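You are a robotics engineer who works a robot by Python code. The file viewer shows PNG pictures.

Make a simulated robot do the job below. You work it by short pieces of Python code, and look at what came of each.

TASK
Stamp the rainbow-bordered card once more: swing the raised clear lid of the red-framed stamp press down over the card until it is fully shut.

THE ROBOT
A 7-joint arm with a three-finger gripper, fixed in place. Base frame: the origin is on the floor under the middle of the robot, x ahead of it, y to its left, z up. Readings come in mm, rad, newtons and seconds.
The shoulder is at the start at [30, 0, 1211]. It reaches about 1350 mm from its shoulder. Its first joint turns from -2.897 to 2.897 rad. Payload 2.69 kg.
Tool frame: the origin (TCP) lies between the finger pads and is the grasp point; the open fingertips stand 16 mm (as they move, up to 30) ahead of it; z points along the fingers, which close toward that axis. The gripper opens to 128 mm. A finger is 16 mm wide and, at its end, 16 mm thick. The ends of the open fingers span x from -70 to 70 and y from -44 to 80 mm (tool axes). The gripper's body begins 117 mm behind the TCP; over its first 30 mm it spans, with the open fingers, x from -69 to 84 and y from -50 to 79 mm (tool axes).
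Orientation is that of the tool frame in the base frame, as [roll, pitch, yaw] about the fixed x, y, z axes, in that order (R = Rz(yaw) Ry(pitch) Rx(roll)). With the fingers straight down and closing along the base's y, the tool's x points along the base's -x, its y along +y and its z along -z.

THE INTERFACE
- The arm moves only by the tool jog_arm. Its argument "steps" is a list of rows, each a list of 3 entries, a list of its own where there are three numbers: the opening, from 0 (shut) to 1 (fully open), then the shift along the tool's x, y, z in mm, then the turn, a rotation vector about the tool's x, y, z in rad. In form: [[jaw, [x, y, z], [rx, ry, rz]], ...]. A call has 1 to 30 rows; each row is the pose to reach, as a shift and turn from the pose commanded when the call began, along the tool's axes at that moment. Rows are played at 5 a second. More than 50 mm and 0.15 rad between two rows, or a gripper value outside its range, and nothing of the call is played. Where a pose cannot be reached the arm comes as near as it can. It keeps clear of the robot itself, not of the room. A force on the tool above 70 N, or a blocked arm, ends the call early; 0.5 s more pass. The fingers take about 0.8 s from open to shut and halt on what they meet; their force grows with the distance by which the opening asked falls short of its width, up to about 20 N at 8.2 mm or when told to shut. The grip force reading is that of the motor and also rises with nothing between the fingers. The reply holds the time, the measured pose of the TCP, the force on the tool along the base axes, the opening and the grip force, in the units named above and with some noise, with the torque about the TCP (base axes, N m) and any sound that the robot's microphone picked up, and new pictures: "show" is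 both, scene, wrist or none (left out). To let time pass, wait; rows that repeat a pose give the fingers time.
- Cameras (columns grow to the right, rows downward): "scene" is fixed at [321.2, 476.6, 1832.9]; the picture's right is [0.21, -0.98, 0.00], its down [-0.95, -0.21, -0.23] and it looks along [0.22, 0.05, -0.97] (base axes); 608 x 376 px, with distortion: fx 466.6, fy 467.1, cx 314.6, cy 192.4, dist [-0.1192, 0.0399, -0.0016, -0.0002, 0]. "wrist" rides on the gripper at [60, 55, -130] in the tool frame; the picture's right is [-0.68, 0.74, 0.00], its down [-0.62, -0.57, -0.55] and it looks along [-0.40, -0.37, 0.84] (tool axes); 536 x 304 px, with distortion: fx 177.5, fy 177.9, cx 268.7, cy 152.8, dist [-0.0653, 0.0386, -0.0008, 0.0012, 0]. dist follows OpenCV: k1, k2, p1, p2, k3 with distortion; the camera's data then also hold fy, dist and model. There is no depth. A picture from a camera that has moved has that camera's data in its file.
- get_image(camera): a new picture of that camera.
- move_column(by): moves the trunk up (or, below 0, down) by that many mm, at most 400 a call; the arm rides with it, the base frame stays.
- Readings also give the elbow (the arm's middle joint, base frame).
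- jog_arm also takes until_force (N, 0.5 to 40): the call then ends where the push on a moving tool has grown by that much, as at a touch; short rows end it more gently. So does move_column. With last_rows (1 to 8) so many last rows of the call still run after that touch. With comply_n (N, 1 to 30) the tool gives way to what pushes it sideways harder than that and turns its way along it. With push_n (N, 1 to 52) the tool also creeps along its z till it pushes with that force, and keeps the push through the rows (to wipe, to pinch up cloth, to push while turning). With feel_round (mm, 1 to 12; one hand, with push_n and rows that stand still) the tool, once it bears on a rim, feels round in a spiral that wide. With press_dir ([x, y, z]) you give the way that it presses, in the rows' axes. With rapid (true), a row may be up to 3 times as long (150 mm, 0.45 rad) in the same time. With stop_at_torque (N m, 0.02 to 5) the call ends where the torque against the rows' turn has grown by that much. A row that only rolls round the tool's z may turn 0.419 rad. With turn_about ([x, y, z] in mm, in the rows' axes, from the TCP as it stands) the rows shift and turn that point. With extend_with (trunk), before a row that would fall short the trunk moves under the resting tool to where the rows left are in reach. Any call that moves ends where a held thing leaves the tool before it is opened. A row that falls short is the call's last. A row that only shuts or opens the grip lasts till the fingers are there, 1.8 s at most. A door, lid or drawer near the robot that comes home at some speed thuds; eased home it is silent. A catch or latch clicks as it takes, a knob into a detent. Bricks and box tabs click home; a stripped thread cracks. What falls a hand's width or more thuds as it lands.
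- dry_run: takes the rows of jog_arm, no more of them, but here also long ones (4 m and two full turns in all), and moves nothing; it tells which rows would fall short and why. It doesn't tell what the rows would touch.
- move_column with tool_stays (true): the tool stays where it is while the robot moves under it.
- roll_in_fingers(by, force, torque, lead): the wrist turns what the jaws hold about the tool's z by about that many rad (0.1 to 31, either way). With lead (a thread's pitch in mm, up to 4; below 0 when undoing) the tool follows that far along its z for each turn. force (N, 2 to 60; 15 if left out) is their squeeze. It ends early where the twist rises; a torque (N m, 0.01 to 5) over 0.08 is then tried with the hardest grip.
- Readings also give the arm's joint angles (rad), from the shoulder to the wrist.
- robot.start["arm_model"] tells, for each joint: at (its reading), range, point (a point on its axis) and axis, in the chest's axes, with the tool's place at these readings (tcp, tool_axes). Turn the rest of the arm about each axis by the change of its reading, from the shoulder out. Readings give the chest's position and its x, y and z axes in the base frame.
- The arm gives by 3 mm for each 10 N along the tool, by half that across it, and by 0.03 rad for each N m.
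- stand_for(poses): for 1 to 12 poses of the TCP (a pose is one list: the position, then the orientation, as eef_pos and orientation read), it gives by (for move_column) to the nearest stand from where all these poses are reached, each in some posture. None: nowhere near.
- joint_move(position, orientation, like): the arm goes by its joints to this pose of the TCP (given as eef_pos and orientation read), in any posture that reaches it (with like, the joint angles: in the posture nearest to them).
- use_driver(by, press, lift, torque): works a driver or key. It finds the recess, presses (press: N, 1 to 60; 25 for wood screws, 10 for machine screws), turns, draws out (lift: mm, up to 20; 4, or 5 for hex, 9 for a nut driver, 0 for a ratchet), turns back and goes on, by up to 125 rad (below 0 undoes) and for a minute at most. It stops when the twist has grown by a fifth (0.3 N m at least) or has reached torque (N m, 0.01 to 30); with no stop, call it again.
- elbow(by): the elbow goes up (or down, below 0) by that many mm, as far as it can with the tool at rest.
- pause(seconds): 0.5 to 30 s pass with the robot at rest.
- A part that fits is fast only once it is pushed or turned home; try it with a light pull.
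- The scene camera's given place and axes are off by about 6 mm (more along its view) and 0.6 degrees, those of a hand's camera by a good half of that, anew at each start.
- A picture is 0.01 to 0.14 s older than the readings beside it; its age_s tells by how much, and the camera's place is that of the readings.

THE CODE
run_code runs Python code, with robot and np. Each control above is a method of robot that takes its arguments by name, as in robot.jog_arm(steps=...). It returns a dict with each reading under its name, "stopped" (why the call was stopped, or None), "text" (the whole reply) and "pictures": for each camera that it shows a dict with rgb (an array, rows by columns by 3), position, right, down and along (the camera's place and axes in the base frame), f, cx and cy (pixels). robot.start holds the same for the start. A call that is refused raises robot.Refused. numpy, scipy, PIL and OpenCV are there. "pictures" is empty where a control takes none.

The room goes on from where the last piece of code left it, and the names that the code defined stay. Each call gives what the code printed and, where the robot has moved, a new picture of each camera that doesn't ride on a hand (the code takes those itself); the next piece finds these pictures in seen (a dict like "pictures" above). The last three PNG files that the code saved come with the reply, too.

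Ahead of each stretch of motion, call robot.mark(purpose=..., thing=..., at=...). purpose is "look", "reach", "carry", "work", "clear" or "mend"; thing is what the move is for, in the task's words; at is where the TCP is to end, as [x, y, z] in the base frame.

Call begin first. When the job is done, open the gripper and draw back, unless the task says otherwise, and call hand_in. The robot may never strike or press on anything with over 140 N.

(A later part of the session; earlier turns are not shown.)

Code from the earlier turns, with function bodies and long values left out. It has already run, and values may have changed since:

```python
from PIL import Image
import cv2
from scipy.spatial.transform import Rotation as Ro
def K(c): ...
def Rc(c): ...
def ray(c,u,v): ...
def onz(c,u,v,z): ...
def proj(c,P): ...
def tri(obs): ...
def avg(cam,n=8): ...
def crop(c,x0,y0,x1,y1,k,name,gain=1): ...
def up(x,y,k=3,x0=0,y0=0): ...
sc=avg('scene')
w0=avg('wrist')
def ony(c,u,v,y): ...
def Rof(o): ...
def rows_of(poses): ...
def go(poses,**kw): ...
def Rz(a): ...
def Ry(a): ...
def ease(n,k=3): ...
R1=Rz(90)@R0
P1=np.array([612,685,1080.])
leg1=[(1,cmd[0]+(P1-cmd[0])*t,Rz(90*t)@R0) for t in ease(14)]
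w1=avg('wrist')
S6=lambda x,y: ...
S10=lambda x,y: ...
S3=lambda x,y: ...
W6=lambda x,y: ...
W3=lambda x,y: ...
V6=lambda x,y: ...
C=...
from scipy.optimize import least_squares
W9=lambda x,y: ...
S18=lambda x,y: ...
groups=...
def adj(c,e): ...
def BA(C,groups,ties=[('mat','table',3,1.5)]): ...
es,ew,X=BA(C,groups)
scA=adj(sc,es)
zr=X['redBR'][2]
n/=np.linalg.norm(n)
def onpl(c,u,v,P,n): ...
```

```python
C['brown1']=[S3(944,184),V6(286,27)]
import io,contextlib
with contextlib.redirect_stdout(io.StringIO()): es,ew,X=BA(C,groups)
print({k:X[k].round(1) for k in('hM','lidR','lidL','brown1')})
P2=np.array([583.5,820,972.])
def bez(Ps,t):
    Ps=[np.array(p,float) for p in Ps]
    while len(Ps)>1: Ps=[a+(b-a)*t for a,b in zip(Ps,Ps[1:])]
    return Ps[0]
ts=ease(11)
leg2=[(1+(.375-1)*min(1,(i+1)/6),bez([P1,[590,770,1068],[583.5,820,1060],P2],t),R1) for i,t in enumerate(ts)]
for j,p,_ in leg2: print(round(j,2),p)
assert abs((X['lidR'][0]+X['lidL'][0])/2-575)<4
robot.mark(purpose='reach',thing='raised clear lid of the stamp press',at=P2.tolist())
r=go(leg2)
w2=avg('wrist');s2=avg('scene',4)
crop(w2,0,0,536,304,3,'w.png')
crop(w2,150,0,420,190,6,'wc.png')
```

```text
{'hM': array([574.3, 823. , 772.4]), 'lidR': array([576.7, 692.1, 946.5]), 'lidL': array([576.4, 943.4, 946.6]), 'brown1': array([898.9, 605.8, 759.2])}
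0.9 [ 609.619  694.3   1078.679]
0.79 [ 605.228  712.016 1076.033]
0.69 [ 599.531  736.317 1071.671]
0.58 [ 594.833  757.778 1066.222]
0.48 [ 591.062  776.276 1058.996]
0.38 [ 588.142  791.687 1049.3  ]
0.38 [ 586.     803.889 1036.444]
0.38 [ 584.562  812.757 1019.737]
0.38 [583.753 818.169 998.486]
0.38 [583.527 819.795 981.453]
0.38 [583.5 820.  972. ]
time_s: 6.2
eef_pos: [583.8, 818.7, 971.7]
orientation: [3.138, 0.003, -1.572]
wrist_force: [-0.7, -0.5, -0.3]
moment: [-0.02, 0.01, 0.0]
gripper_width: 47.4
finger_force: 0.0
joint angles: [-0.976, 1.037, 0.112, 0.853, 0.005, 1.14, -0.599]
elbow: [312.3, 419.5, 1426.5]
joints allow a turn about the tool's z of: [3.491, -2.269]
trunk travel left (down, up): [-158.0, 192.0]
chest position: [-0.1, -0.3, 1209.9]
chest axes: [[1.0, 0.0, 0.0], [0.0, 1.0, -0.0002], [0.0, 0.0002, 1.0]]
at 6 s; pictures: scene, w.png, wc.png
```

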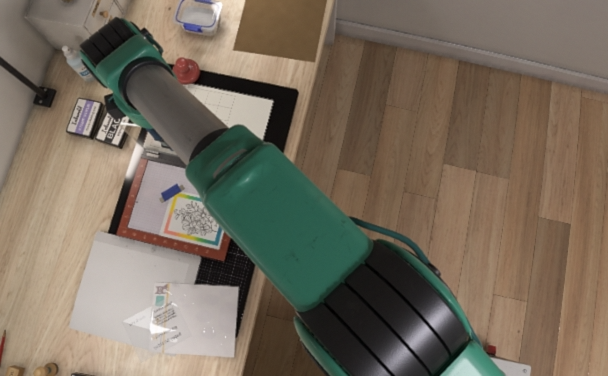

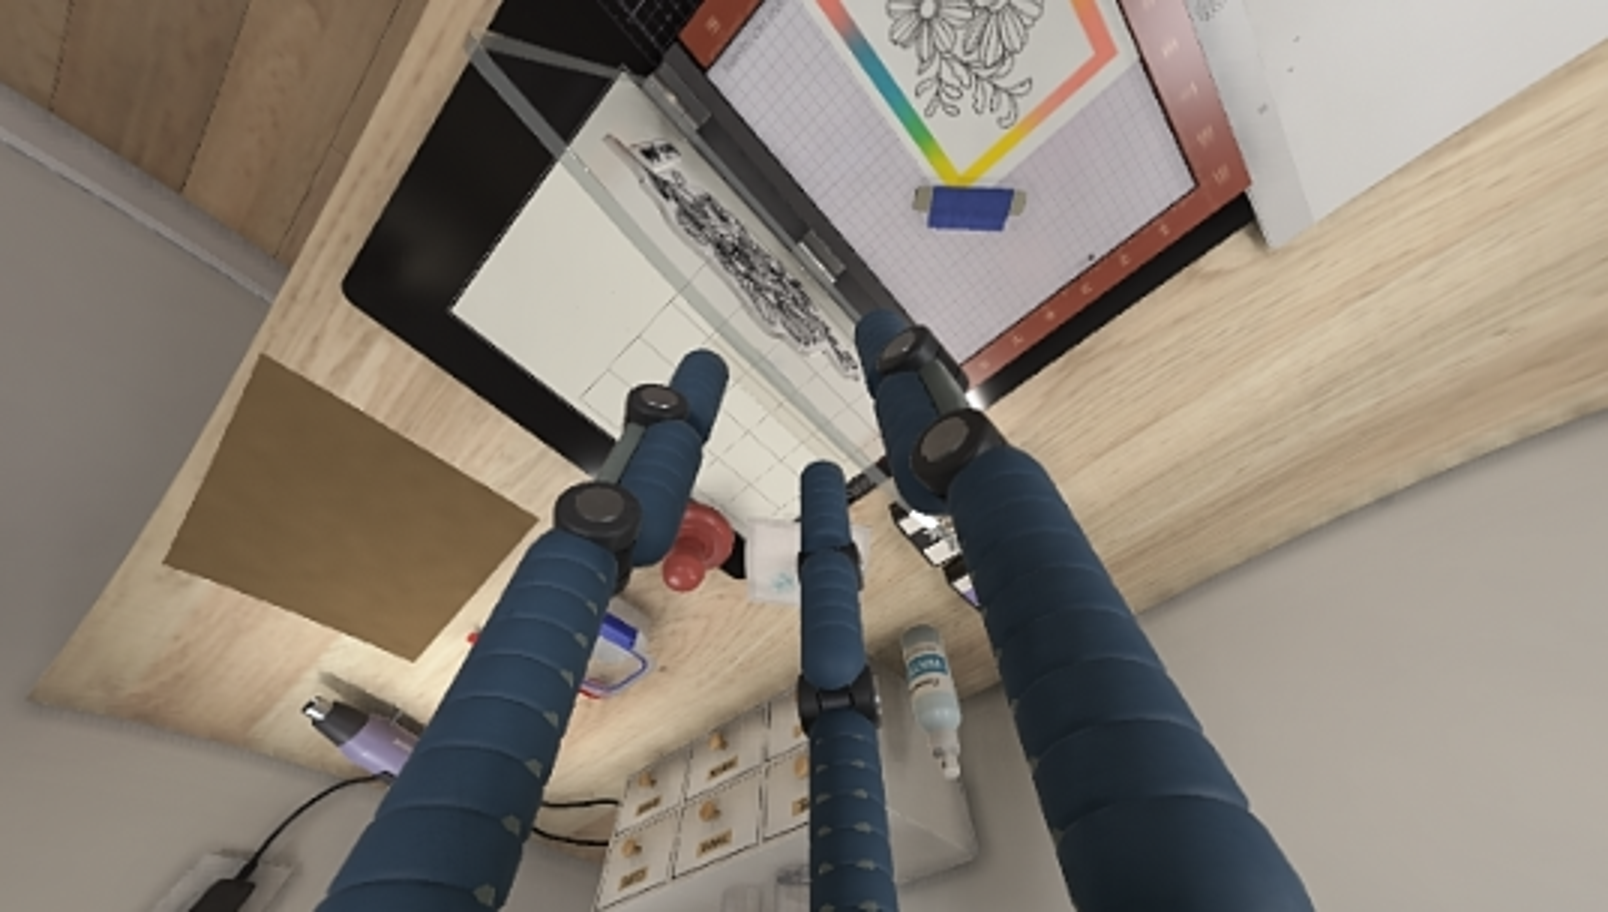

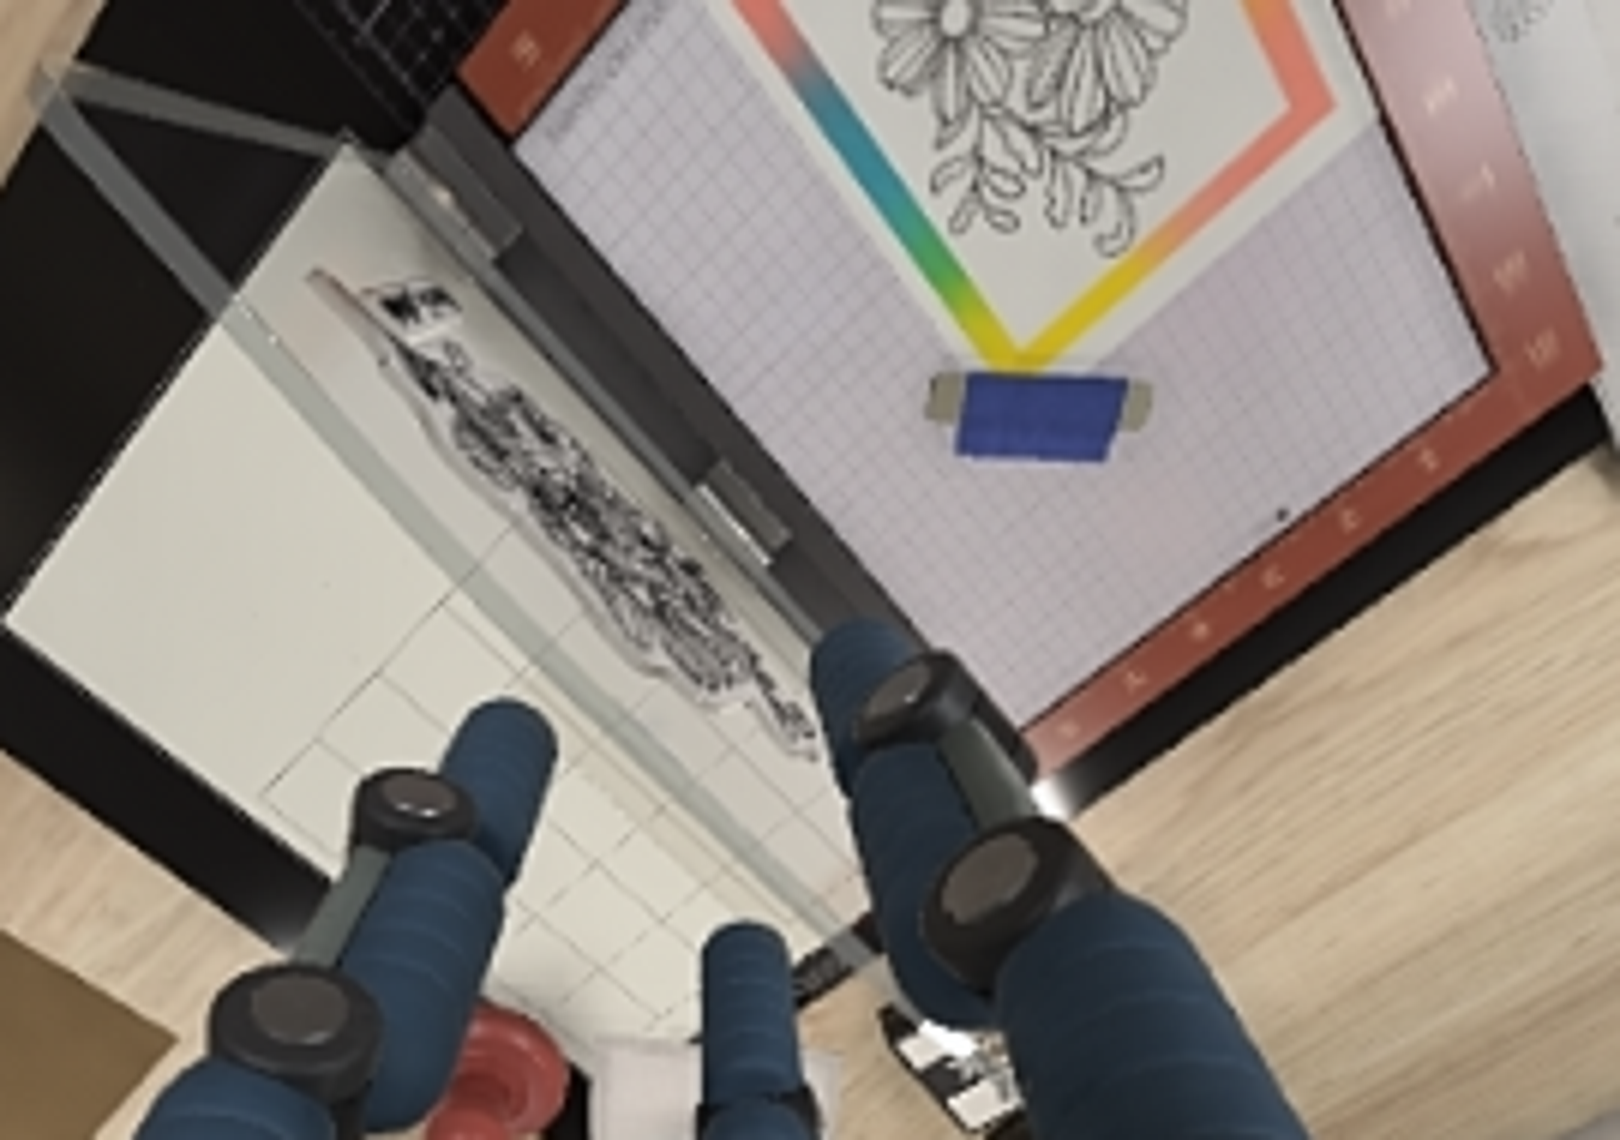

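```python
U6=lambda x,y:(w2,*up(x,y,6,150,0));U3=lambda x,y:(w2,*up(x,y))
C['brown1'].append(U3(262,352));C['brown2'].append(U3(539,520))
C['brown3']=[V6(452,600),U3(162,564)]
C['brown4']=[W3(572,630),U3(414,662)]
C['paperFR'].append(U6(2,622));C['paperNR'].append(U6(346,135))
C['rbFL'].append(U6(1337,104))
C['redBR'].append(U6(458,72));C['redBRi'].append(U6(513,141))
C['redFL']=[S6(160,806),U6(1606,373)]
C['redFLi']=[S6(226,766),U6(1495,372)]
C['dot']=[S6(282,612),U6(1282,515)]
C['lidR'].append(U6(42,88))
C['hM'].append(U6(728,522));C['hR'].append(U6(443,207))
C['spot2'].append(U3(1263,107));C['spot'].append(U3(1208,8))
C['magA']=[S10(672,735),U6(964,373)];C['magB']=[S10(510,836),U6(1107,463)]
C['magA']=[S10(672,735),U6(955,457)]
groups['table']+=['brown3','brown4'];groups['red']+=['redFL','redFLi'];groups['card']+=['dot']
es,ew,X=BA(C,groups)
scA=adj(sc,es);w2A=adj(w2,ew)
Pm=(X['lidR']+X['lidL'])/2
n=np.cross(X['hL']-X['hR'],Pm-X['hM']);n/=np.linalg.norm(n)
for p in[(1270,385),(1000,305),(750,235),(660,215),(560,200),(340,162),(105,135)]: print(onpl(scA,*S10(*p)[1:],Pm,n))
for p in[(42,100),(225,305),(370,470),(480,585),(600,700),(700,800),(850,945)]: print(onpl(w2A,*U6(*p)[1:],Pm,n))
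# fingertip sphere centres
Rt=Rof(r['orientation']);pt=np.array(r['eef_pos'])
for zt in(10,15,20,25):
    print(zt,[(Rt.T@(onpl(w2A,*U6(*p)[1:],pt+Rt[:,2]*zt,Rt[:,2])-pt)).round(1) for p in[(862,668),(506,750),(746,965)]])
```

```text
cost 33.85674733392344 [-0.367  1.527 -3.52   0.     0.    -0.   ] [-0.6    1.679  4.31   0.006  0.001 -0.014]
{'table': (np.float64(749.3), np.float64(5.5)), 'mat': (np.float64(752.1), np.float64(5.3)), 'card': (np.float64(759.7), np.float64(5.5)), 'red': (np.float64(761.2), np.float64(5.3)), 'h': (np.float64(769.8), np.float64(5.6)), 'lid': (np.float64(934.4), np.float64(5.0))}
brown1 [907.8 605.3 748.8] [[0.1, 0.5], [0.1, -0.1], [-0.2, 0.4]]
brown2 [898.7 821.2 749.3] [[-0.3, -0.5], [0.1, -0.1], [-0.1, -0.5]]
paperFR [780.4 683.3 752. ] [[-0.3, 0.1], [-0.1, -0.4], [-0.1, 0.2]]
paperNR [588.3 684.3 752.1] [[-0.2, -0.0], [-0.2, -0.0], [0.0, -0.1]]
rbFR [394.3 724.1 759.7] [[-0.1, -0.1], [-0.1, -0.1]]
rbBR [495.8 722.9 759.6] [[0.4, -0.2], [0.6, 0.0]]
rbFL [395.6 857.9 759.9] [[0.1, 0.2], [0.1, -0.3], [-0.1, 0.3]]
redBR [556.  697.9 761.1] [[-0.0, 0.4], [0.1, 0.6], [-0.2, -0.1]]
redBRi [556.2 717.2 761.3] [[0.2, 0.1], [-0.2, 0.2], [0.2, -0.0]]
redBL [560.7 966.  761.2] [[0.1, -0.1], [0.2, -0.1]]
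redBLi [559.4 946.1 761.1] [[0.3, -0.0], [0.3, 0.2]]
hR [579.4 715.3 769.9] [[0.4, -0.3], [0.0, -0.1], [0.3, -0.0]]
hM [579.7 825.4 769.8] [[0.9, 0.1], [-0.1, 0.3], [0.4, 0.0]]
hL [579.7 935.5 769.7] [[0.5, -0.0], [0.6, 0.4]]
lidR [582.9 697.5 934.1] [[-0.2, -0.1], [-0.1, 1.1], [0.0, -0.2]]
lidL [584.6 955.1 934.8] [[-0.4, 0.3], [-1.2, -0.1]]
inkA [ 575.2 1027.2  749.2] [[0.1, -0.1], [0.2, -0.1]]
inkB [ 670.6 1018.1  749.2] [[0.2, -0.3], [0.6, -0.1]]
matFR [819.2 629.  752.1] [[-0.2, 0.1], [-0.2, 0.0]]
spot [352.6 874.7 752.1] [[0.0, 0.3], [-0.3, 1.1], [0.1, -0.1]]
spot2 [345.4 938.5 752.4] [[-0.0, 0.7], [-0.0, -0.2], [-0.1, 0.2]]
spot3 [344.4 807.3 751.9] [[0.1, -0.2], [0.2, 0.0]]
spot4 [316.9 858.4 752. ] [[0.2, 0.0], [0.2, 0.2]]
brown3 [1188.7  617.2  749.8] [[-0.1, 0.1], [0.2, 0.0]]
brown4 [1178.9  834.1  749.3] [[-0.1, -0.0], [0.1, -0.0]]
redFL [366.2 969.7 761.4] [[-0.8, 0.1], [-0.4, -0.2]]
redFLi [388.9 947.4 761.1] [[-0.3, -0.4], [-0.0, -0.3]]
dot [453.3 943.  759.7] [[-0.0, -0.2], [0.1, -0.1]]
magA [518.7 860.6 756. ] [[0.0, -0.0], [0.0, 0.0]]
magB [485.8 892.5 758.3] [[-0.3, -0.1], [-0.1, -0.2]]
[583.461 697.416 932.103]
[583.939 751.827 947.474]
[584.313 802.131 959.006]
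[584.369 821.101 959.895]
[584.32  843.723 956.338]
[584.29  893.469 951.634]
[584.043 951.883 937.545]
[583.561 698.827 936.022]
[583.792 727.941 943.28 ]
[584.018 753.736 950.545]
[584.128 773.501 953.555]
[584.179 796.18  954.035]
[584.258 817.137 955.71 ]
[584.348 852.717 956.812]
10 [array([ 3.3, 31.1, 10. ]), array([ 28.2, -12.7,  10. ]), array([-22.5, -13.3,  10. ])]
15 [array([ 1.4, 30.4, 15. ]), array([ 27.3, -15.1,  15. ]), array([-25.3, -15.6,  15. ])]
20 [array([-0.5, 29.7, 20. ]), array([ 26.3, -17.4,  20. ]), array([-28.1, -17.9,  20. ])]
25 [array([-2.3, 29. , 25. ]), array([ 25.3, -19.7,  25. ]), array([-30.9, -20.3,  25. ])]
at 6 s; pictures: none, as the robot has not moved
```

```python
w1A=adj(w1,ew)
print('stem card',onz(w1A,*W6(708,185)[1:],760),onz(scA,*S6(760,792)[1:],760),'lid',onpl(w2A,*U6(315,272)[1:],Pm-[4,0,0],n),onpl(scA,*S10(1120,395)[1:],Pm-[4,0,0],n))
print('leaf card',onz(w2A,*U6(1115,255)[1:],760),'lid',onpl(w2A,*U6(812,745)[1:],Pm-[4,0,0],n),onpl(scA,*S10(620,310)[1:],Pm-[4,0,0],n))
print('text card',onz(scA,*S6(752,760)[1:],760),onz(scA,*S6(785,652)[1:],760),'lid',onpl(scA,*S10(1095,412)[1:],Pm-[4,0,0],n),onpl(scA,*S10(1138,478)[1:],Pm-[4,0,0],n))
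def ortho(c,o,a,b,na,nb,k=4):
    A,B=np.meshgrid(np.arange(na*k)/k,np.arange(nb*k)/k)
    P=np.array(o)+A[...,None]*np.array(a)+B[...,None]*np.array(b)
    uv=proj(c,P.reshape(-1,3)).reshape(nb*k,na*k,2).astype(np.float32)
    return cv2.remap(c['rgb'],uv[...,0],uv[...,1],cv2.INTER_CUBIC)
ims=[ortho(c,[581,990,1000],[0,-1,0],[-.01,0,-1],320,250,2) for c in(scA,w2A)]
ims2=[ortho(c,[349,990,760],[0,-1,0],[1,0,0],320,250,2) for c in(scA,w2A)]
Image.fromarray(np.vstack([np.hstack(ims),np.hstack(ims2)])).save('o.png')
crop(w2,200,0,330,130,10,'wc.png',1.3)
```

```text
stem card [426.29  733.743 760.   ] [425.278 734.989 760.   ] lid [579.128 728.679 916.458] [579.149 731.241 917.151]
leaf card [455.09  847.053 760.   ] lid [578.932 844.396 900.413] [579.008 845.682 903.392]
text card [436.786 741.294 760.   ] [481.177 739.549 760.   ] lid [578.779 739.771 901.645] [577.734 738.275 859.661]
at 6 s; pictures: o.png, wc.png
```

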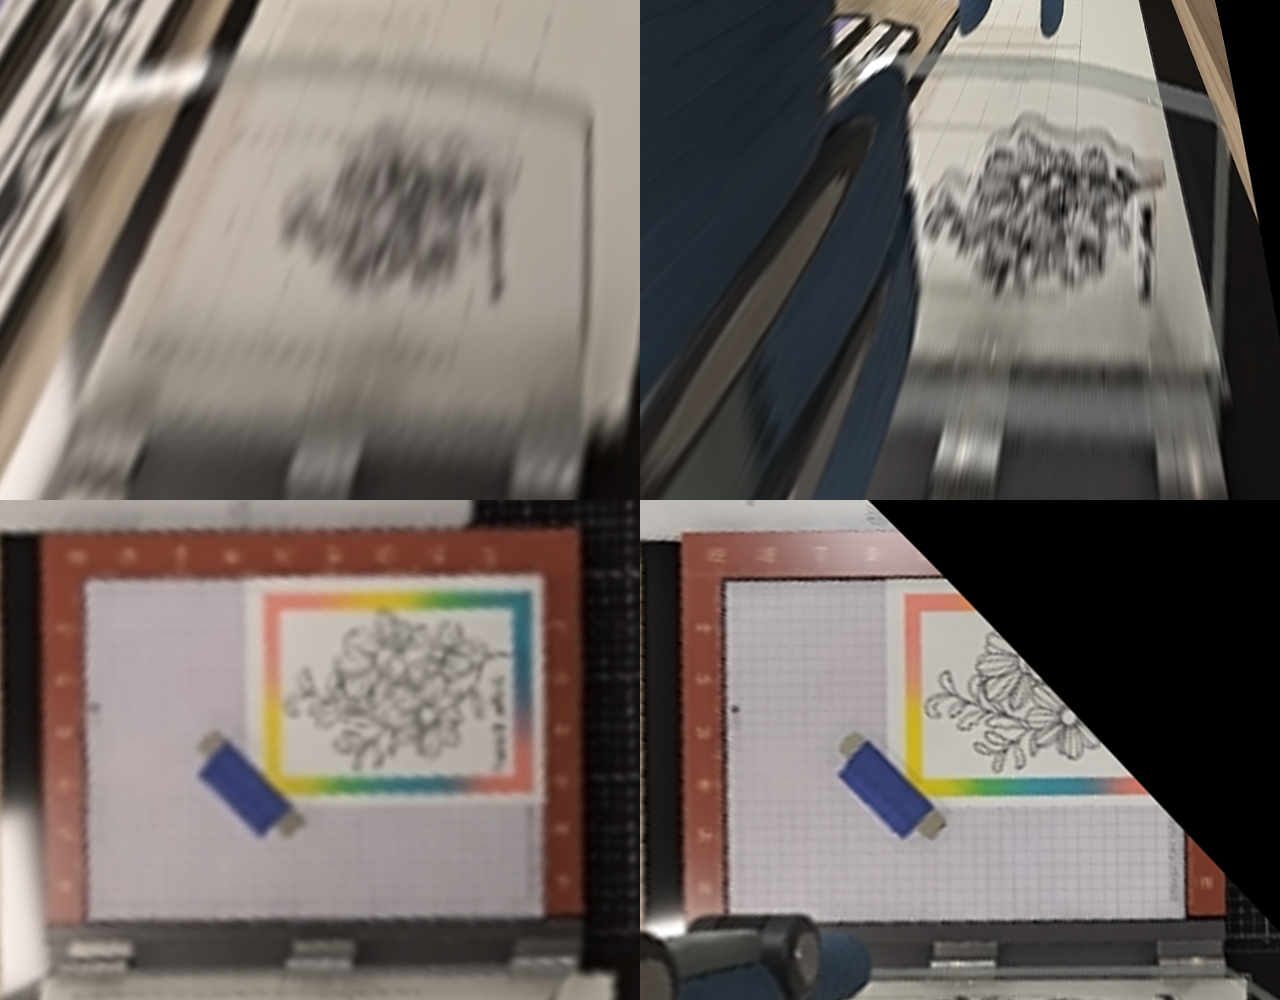

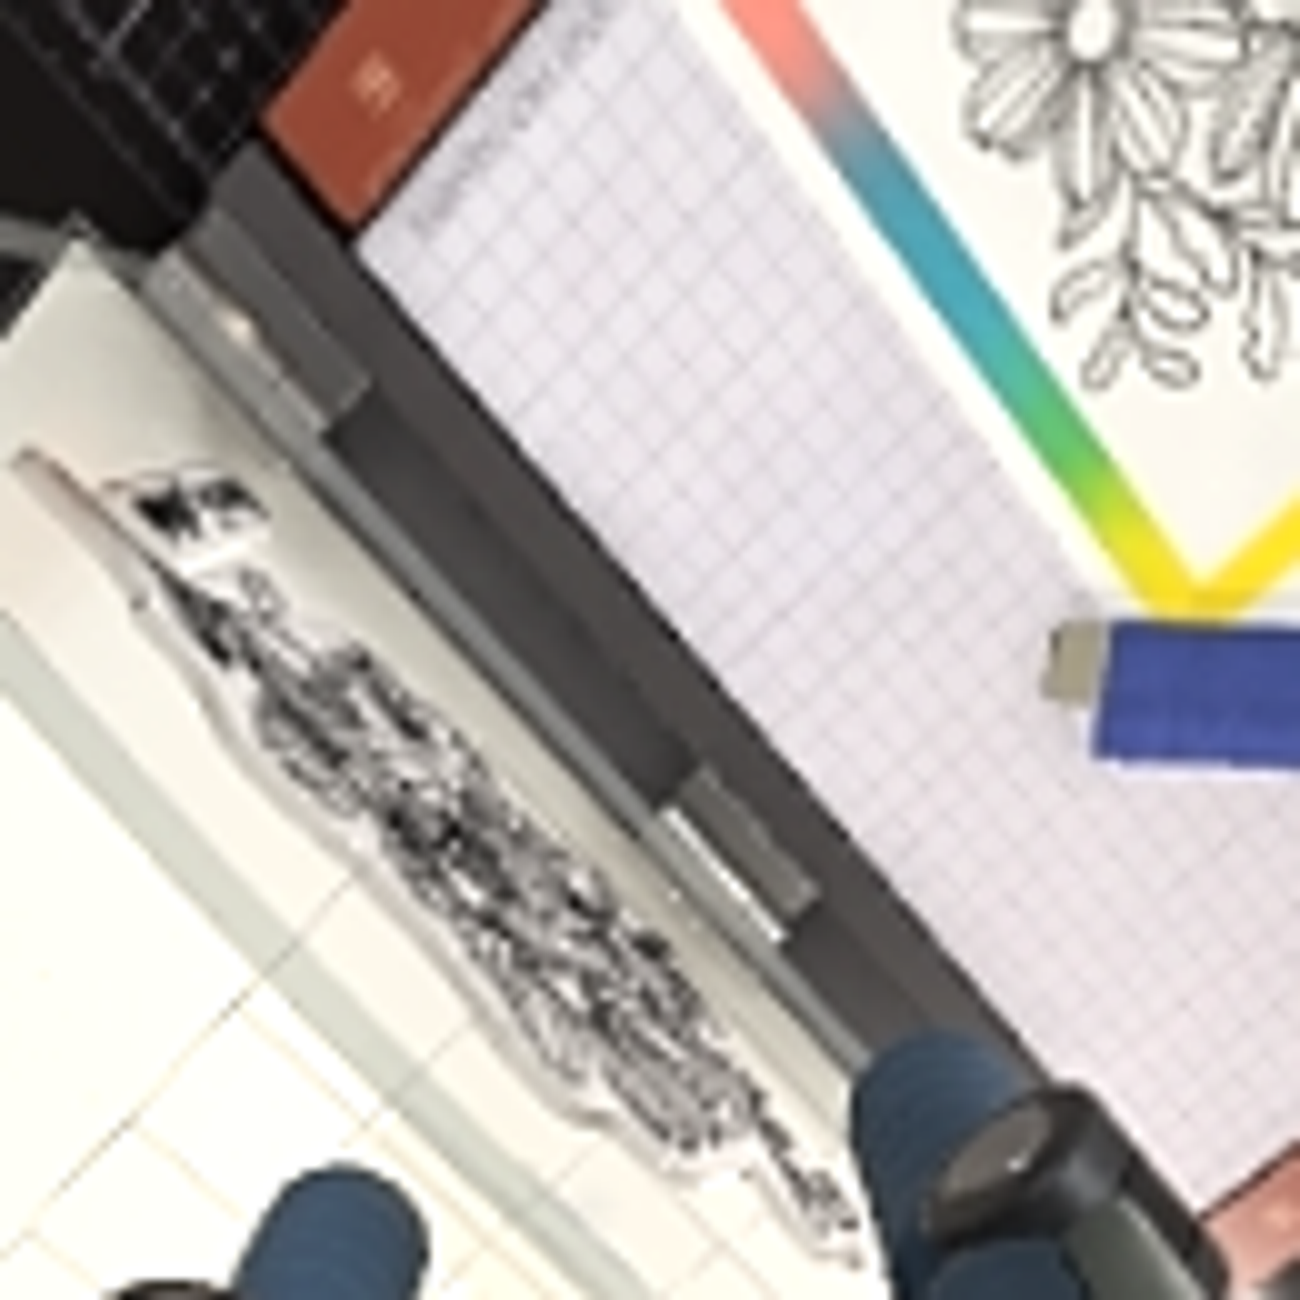

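```python
H=np.array([580,829,765.]);L=195
def cage(th,ph,d,w=32,zt=17):
    R=Ry(-ph)@R1;t=np.radians(th)
    E=H+L*np.array([-np.cos(t),0,np.sin(t)])
    return (w/128,E-R[:,1]*(w/2)-R[:,2]*(zt-d),R)
arc=[(.3,np.array([583.5,825,964.]),R1)]+[cage(86+(50-86)*t,25*t,16) for t in ease(12)]
for j,p,R in arc: print(round(j,2),p,R[:,2])
robot.mark(purpose='work',thing='clear lid of the stamp press',at=arc[-1][1].tolist())
r=go(arc)
w3=avg('wrist');s3=avg('scene',4)
crop(w3,0,0,536,304,3,'w.png')
crop(w3,190,60,370,200,8,'wc.png')
```

```text
0.3 [583.5 825.  964. ] [ 0.  0. -1.]
0.25 [578.31 829.   960.43] [ 0.015  0.    -1.   ]
0.25 [570.151 829.    959.984] [ 0.044  0.    -0.999]
0.25 [557.976 829.    958.677] [ 0.087  0.    -0.996]
0.25 [545.921 829.    956.61 ] [ 0.131  0.    -0.991]
0.25 [534.032 829.    953.794] [ 0.174  0.    -0.985]
0.25 [522.356 829.    950.24 ] [ 0.216  0.    -0.976]
0.25 [510.939 829.    945.964] [ 0.259  0.    -0.966]
0.25 [499.826 829.    940.985] [ 0.301  0.    -0.954]
0.25 [489.06  829.    935.323] [ 0.342  0.    -0.94 ]
0.25 [478.683 829.    929.001] [ 0.383  0.    -0.924]
0.25 [472.001 829.    924.434] [ 0.409  0.    -0.912]
0.25 [468.735 829.    922.047] [ 0.423  0.    -0.906]
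time_s: 9.7
eef_pos: [468.4, 829.0, 922.5]
orientation: [-2.709, 0.0, -1.569]
wrist_force: [-0.4, -0.3, -0.9]
moment: [-0.01, 0.02, 0.01]
gripper_width: 32.0
finger_force: 0.3
joint angles: [-1.201, 0.827, 0.312, 1.134, -0.583, 0.789, 0.03]
elbow: [200.5, 439.4, 1473.2]
joints allow a turn about the tool's z of: [2.967, -2.967]
trunk travel left (down, up): [-158.0, 192.0]
chest position: [-0.1, -0.2, 1209.9]
chest axes: [[1.0, 0.0, -0.0001], [0.0, 1.0, -0.0002], [0.0001, 0.0002, 1.0]]
at 10 s; pictures: scene, w.png, wc.png
```

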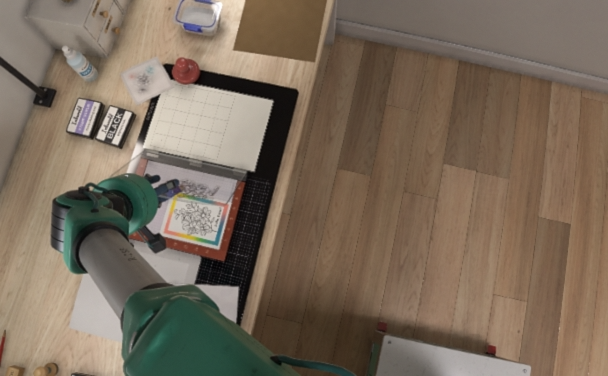

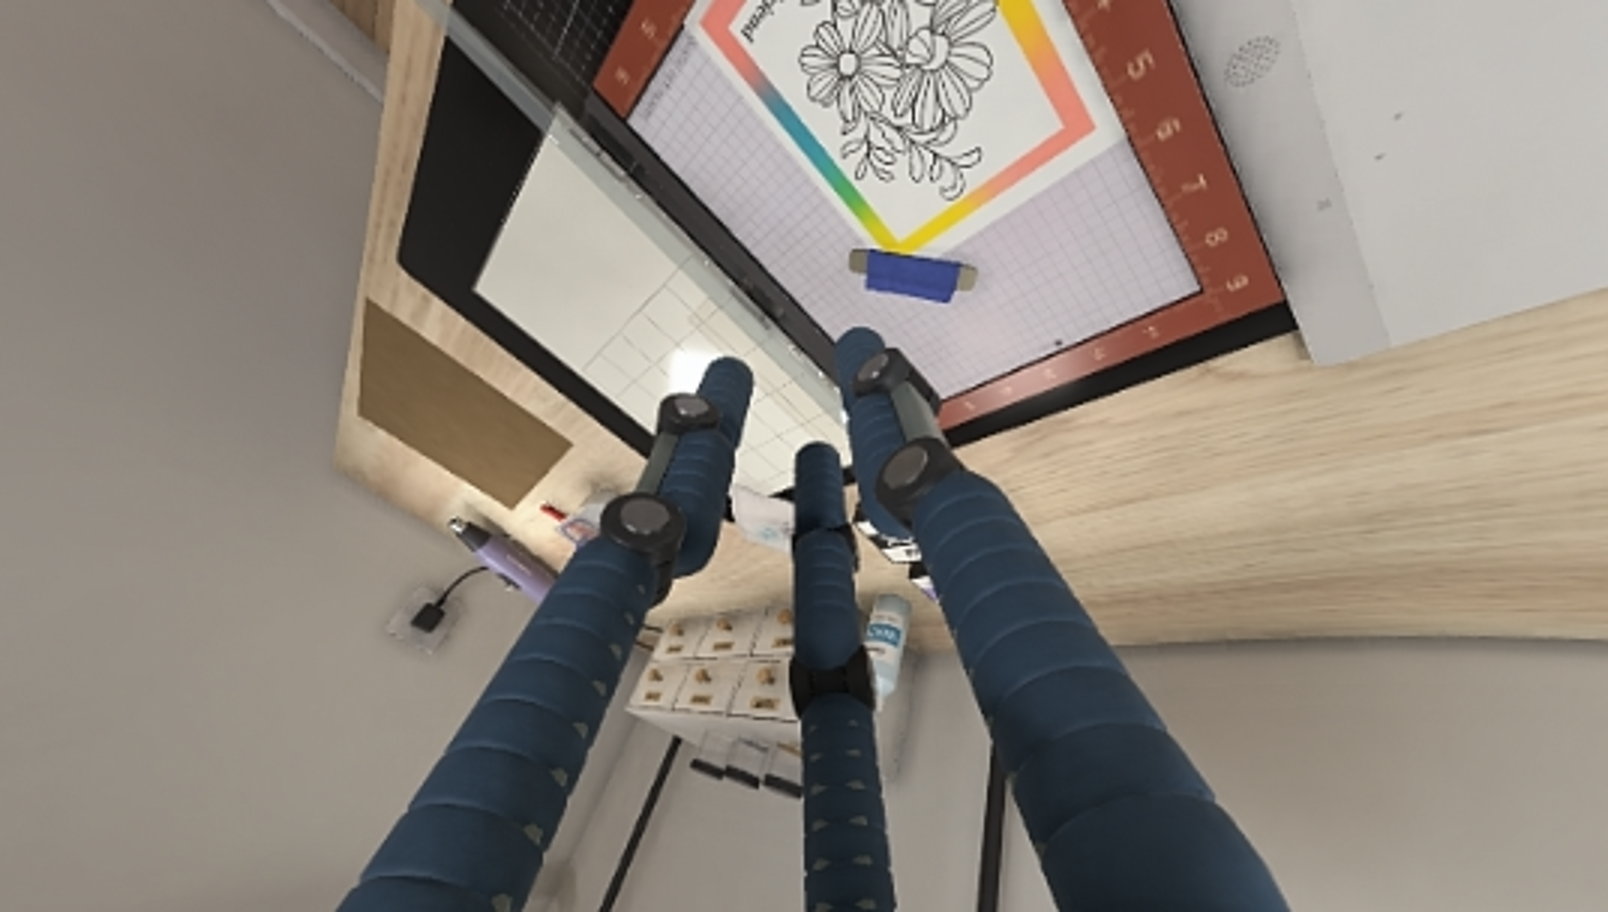

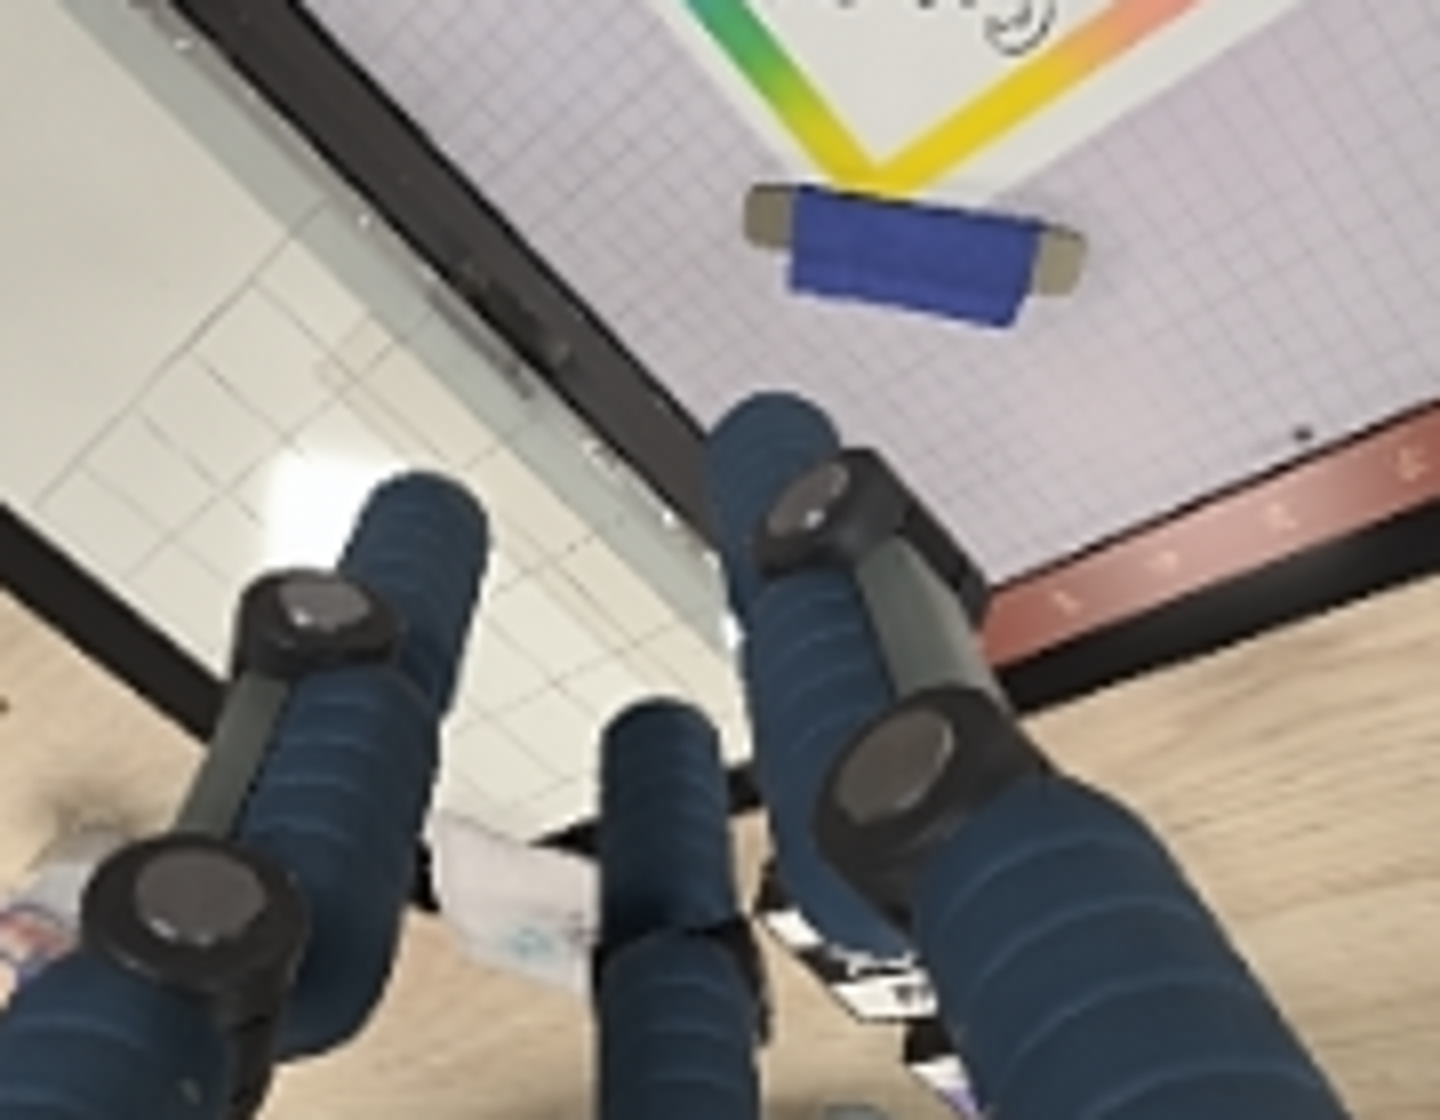

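```python
T3=lambda x,y:(w3,*up(x,y));T8=lambda x,y:(w3,*up(x,y,8,190,60))
for k,p in dict(rbFL=T3(1096,127),rbBR=T3(697,23),redBR=T3(593,87),redBRi=T3(625,119),redFL=T3(1286,301),redFLi=T3(1203,290),dot=T8(1303,433),paperFR=T3(473,290),brown1=T3(366,297),brown2=T3(574,443),brown3=T3(358,413),brown4=T3(515,510),spot=T3(1252,60),spot2=T3(1323,204),spot4=T3(1398,116)).items(): C[k].append(p)
C['spot4'].pop()
C['sp5']=[U3(1297,39),T3(1398,116)];C['sp6']=[U3(1291,69),T3(1380,157)];groups['mat']+=['sp5','sp6']
es,ew,X=BA(C,groups)
scA=adj(sc,es);w3A=adj(w3,ew);s3A=adj(s3,es)
for p in[(180,20),(715,555),(70,0),(735,650)]:
    d=ray(w3A,*T8(*p)[1:]);o=w3A['position']
    ss=np.arange(50,260,.2);P=o+ss[:,None]*d;rr=np.hypot(P[:,0]-H[0],P[:,2]-H[2]);i=np.argmin(abs(rr-L))
    print(p,P[i],np.degrees(np.arctan2(P[i,2]-H[2],H[0]-P[i,0])))
Rt=Rof(r['orientation']);pt=np.array(r['eef_pos'])
for zt in(10,15,20):
    print(zt,[(Rt.T@(onpl(w3A,*T8(*p)[1:],pt+Rt[:,2]*zt,Rt[:,2])-pt)).round(1) for p in[(772,458),(422,536),(660,755)]])
crop(s3,100,130,260,280,8,'sc.png')
```

```text
cost 61.648290164798766 [-1.497  1.52   0.39   0.    -0.001  0.001] [ 0.398  1.141  4.655  0.004  0.002 -0.013]
{'table': (np.float64(749.7), np.float64(1.2)), 'mat': (np.float64(752.7), np.float64(0.8)), 'card': (np.float64(762.8), np.float64(1.1)), 'red': (np.float64(763.4), np.float64(1.0)), 'h': (np.float64(769.1), np.float64(2.5)), 'lid': (np.float64(933.6), np.float64(1.9))}
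brown1 [905.9 605.2 749.5] [[0.2, 0.5], [0.0, -0.1], [-0.5, 0.3], [0.3, 0.0]]
brown2 [896.2 820.1 749.8] [[-0.2, -0.4], [0.1, -0.1], [-0.3, -0.7], [0.1, 0.1]]
paperFR [778.9 682.7 752.9] [[-0.2, 0.0], [-0.2, -0.3], [-0.5, 0.1], [1.3, -0.1]]
paperNR [587.2 683.9 752.6] [[-0.4, 0.1], [-0.1, 0.2], [-0.1, -0.1]]
rbFR [394.4 722.5 762.7] [[-0.1, -0.2], [-0.0, -0.1]]
rbBR [495.9 720.  763.1] [[1.0, -0.5], [0.0, -0.2], [0.4, 0.0]]
rbFL [395.9 855.5 762.6] [[0.2, -0.0], [0.1, -0.1], [-0.3, -0.3], [0.2, 0.7]]
redBR [555.7 697.1 763.8] [[-0.1, 0.1], [-0.1, 1.1], [-1.1, -0.1], [1.0, -0.2]]
redBRi [555.2 716.3 763.6] [[0.1, 0.1], [-0.1, 0.4], [-0.4, -0.5], [1.3, 0.2]]
redBL [559.4 963.  763.4] [[0.1, -0.1], [0.3, 0.0]]
redBLi [558.1 943.3 763.3] [[0.4, -0.0], [0.4, 0.3]]
hR [578.5 714.8 769.2] [[0.3, -0.1], [-0.0, 0.1], [0.2, -0.0]]
hM [578.7 824.9 769.2] [[0.7, 0.2], [-0.1, 0.5], [0.3, 0.0]]
hL [578.9 934.3 769. ] [[0.5, 0.0], [0.4, 0.4]]
lidR [582.1 697.4 933.3] [[-0.4, 0.0], [-0.2, 1.3], [0.0, -0.2]]
lidL [583.6 953.8 934. ] [[-0.4, 0.3], [-1.4, -0.1]]
inkA [ 574.  1024.8  749.7] [[0.1, -0.1], [0.1, -0.0]]
inkB [ 668.9 1015.9  749.7] [[0.2, -0.2], [0.6, -0.1]]
matFR [817.5 628.7 752.7] [[-0.1, 0.1], [-0.2, 0.1]]
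spot [351.  871.7 752.1] [[0.4, 1.1], [-0.1, 0.2], [0.2, -2.2], [-0.1, 1.0]]
spot2 [345.7 936.6 753.5] [[-0.1, 0.6], [-0.1, 0.1], [-0.4, 0.1], [0.1, -0.1]]
spot3 [344.2 805.7 752.6] [[0.1, -0.1], [0.1, 0.0]]
spot4 [316.8 856.6 752.7] [[0.2, 0.1], [0.1, 0.2]]
brown3 [1185.3  617.   750.3] [[-0.1, 0.1], [0.1, -0.3], [0.3, 0.6]]
brown4 [1175.3  833.9  749.6] [[0.1, 0.1], [0.1, -0.1], [-0.6, 0.1]]
redFL [365.9 967.8 763.3] [[-1.2, 0.1], [0.1, -0.3], [-0.3, 0.0]]
redFLi [389.1 945.1 763.3] [[-0.5, -0.6], [-0.0, -0.4], [-0.0, -0.0]]
dot [453.1 939.9 762.7] [[0.1, -0.4], [-0.1, -0.3], [0.2, 0.2]]
magA [517.8 859.3 757.1] [[-0.2, 0.0], [-0.1, -0.1]]
magB [485.  891.  759.6] [[-0.6, -0.1], [-0.2, -0.2]]
sp5 [324.8 917.8 752.6] [[-0.2, -0.3], [0.1, 0.2]]
sp6 [330.1 929.3 752.8] [[-0.2, -0.1], [0.1, 0.1]]
(180, 20) [454.137 758.661 913.912] 49.79493783052723
(715, 555) [454.236 824.876 913.926] 49.81988760237305
(70, 0) [458.087 751.737 917.071] 51.28121597175828
(735, 650) [458.355 833.756 917.353] 51.39459143936847
10 [array([ 5. , 25.6, 10. ]), array([23.6, -6.7, 10. ]), array([-13.9,  -7.2,  10. ])]
15 [array([ 3.2, 24.6, 15. ]), array([22.4, -8.9, 15. ]), array([-16.4,  -9.4,  15. ])]
20 [array([ 1.3, 23.6, 20. ]), array([ 21.2, -11. ,  20. ]), array([-18.9, -11.6,  20. ])]
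at 10 s; pictures: sc.png
```

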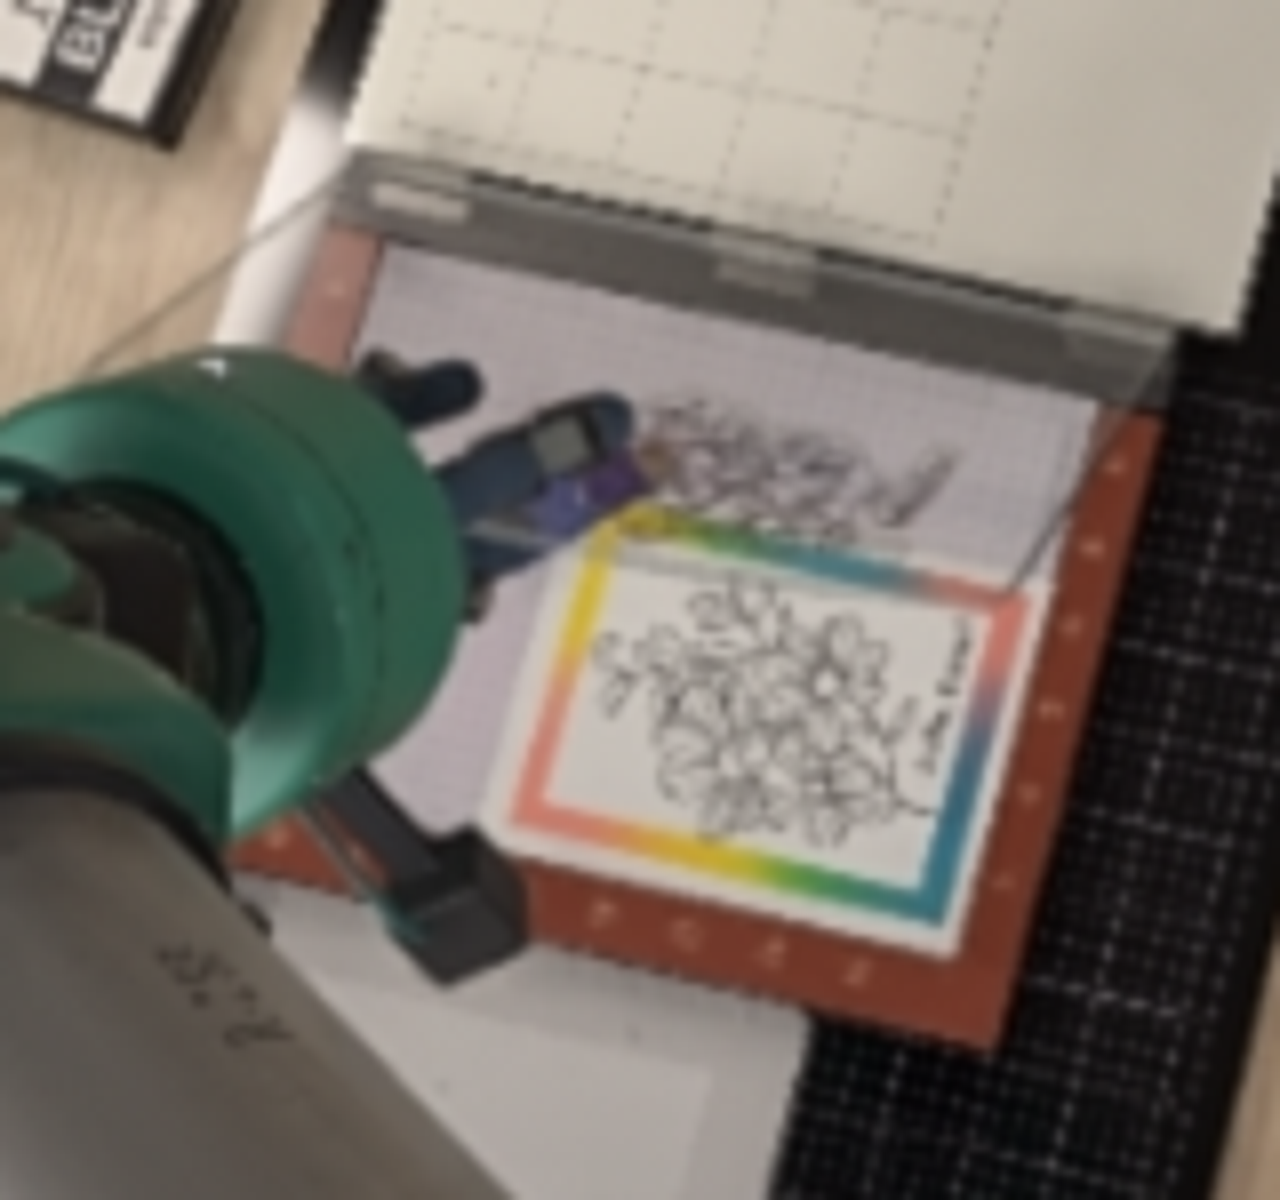

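```python
S8=lambda x,y:up(x,y,8,100,130)
t=np.radians(50.6);nn=np.array([np.sin(t),0,np.cos(t)])
for p in[(470,527),(520,538),(640,560),(760,572),(1012,590)]:
    P=onpl(s3A,*S8(*p),H,nn);print(P,np.hypot(P[0]-H[0],P[2]-H[2]))
tips=[pt+Rt@np.array([x,y,21]) for x,y in[(0,24),(20.8,-12),(-20.8,-12)]]
print(np.array(tips),(proj(s3A,tips)+.5-[100,130])*8)
print(robot.dry_run(steps=rows_of([cage(25,42,18,zt=21),cage(6,50,10,zt=21)]))['text'])
```

```text
[455.209 832.397 916.924] 196.605311770293
[455.278 818.877 916.84 ] 196.49667044268824
[456.766 787.509 915.028] 194.15168832499305
[461.298 758.124 909.51 ] 187.01142574508847
[473.119 697.024 895.119] 168.38835083881096
[[455.415 828.977 893.373]
 [488.136 808.235 908.465]
 [488.061 849.835 908.465]] [[512.169 549.702]
 [604.993 432.912]
 [453.836 399.9  ]]
every row is in reach
at 10 s; pictures: scene
```

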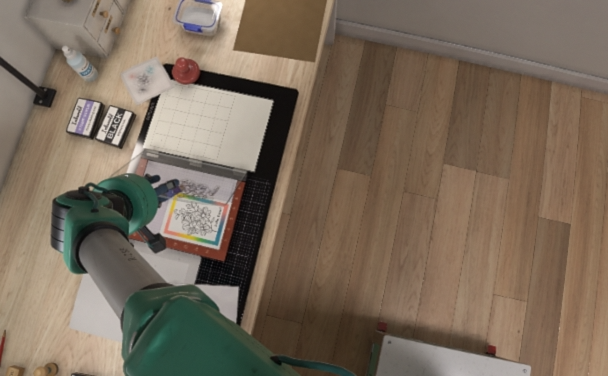

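```python
kn=[Rt.T@(onpl(w3A,*T8(*p)[1:],pt+Rt[:,0]*x,Rt[:,0])-pt) for p,x in[((808,497),10),((895,765),12)]]
print(kn)
L=195.5
arc2=[cage(50+(6.7-50)*t,25+23*t,20-11*t,zt=21) for t in ease(16,4)]
j,pe,Re=arc2[-1]
Cc=pe+Re@[0,24,21];print('tip centre',Cc,'knuckles',[pe+Re@k for k in kn])
assert all((pe+Re@k)[2]-13>765 for k in kn)
out=[(j,pe+[-dx,0,(774-Cc[2])*min(1,dx/4)],Re) for dx in(2,4,5.5,7,8,9,10,11,12,14,16)]
robot.mark(purpose='work',thing='clear lid of the stamp press',at=out[-1][1].tolist())
r=go(arc2+out)
w4=avg('wrist');s4=avg('scene',4)
crop(w4,0,0,536,304,3,'w.png')
crop(w4,190,60,370,200,8,'wc.png')
crop(s4,100,130,260,280,8,'sc.png')
```

```text
[array([ 10.   ,  30.693, -16.179]), array([ 12.   ,  32.584, -59.75 ])]
tip centre [387.17  829.    775.842] knuckles [array([355.063, 819.   , 795.746]), array([321.418, 817.   , 823.495])]
time_s: 15.4
eef_pos: [372.3, 828.1, 807.1]
orientation: [-2.304, -0.001, -1.573]
wrist_force: [-0.7, 0.0, 1.6]
moment: [-0.03, 0.02, 0.02]
gripper_width: 32.0
finger_force: 0.0
joint angles: [-1.41, 0.918, 0.501, 1.079, -1.173, 0.918, 0.73]
elbow: [112.5, 489.4, 1375.6]
joints allow a turn about the tool's z of: [2.443, -3.665]
trunk travel left (down, up): [-158.0, 192.0]
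chest position: [-0.2, -0.3, 1209.9]
chest axes: [[1.0, 0.0, 0.0], [0.0, 1.0, -0.0002], [0.0, 0.0002, 1.0]]
at 15 s; pictures: scene, w.png, wc.png, sc.png
```

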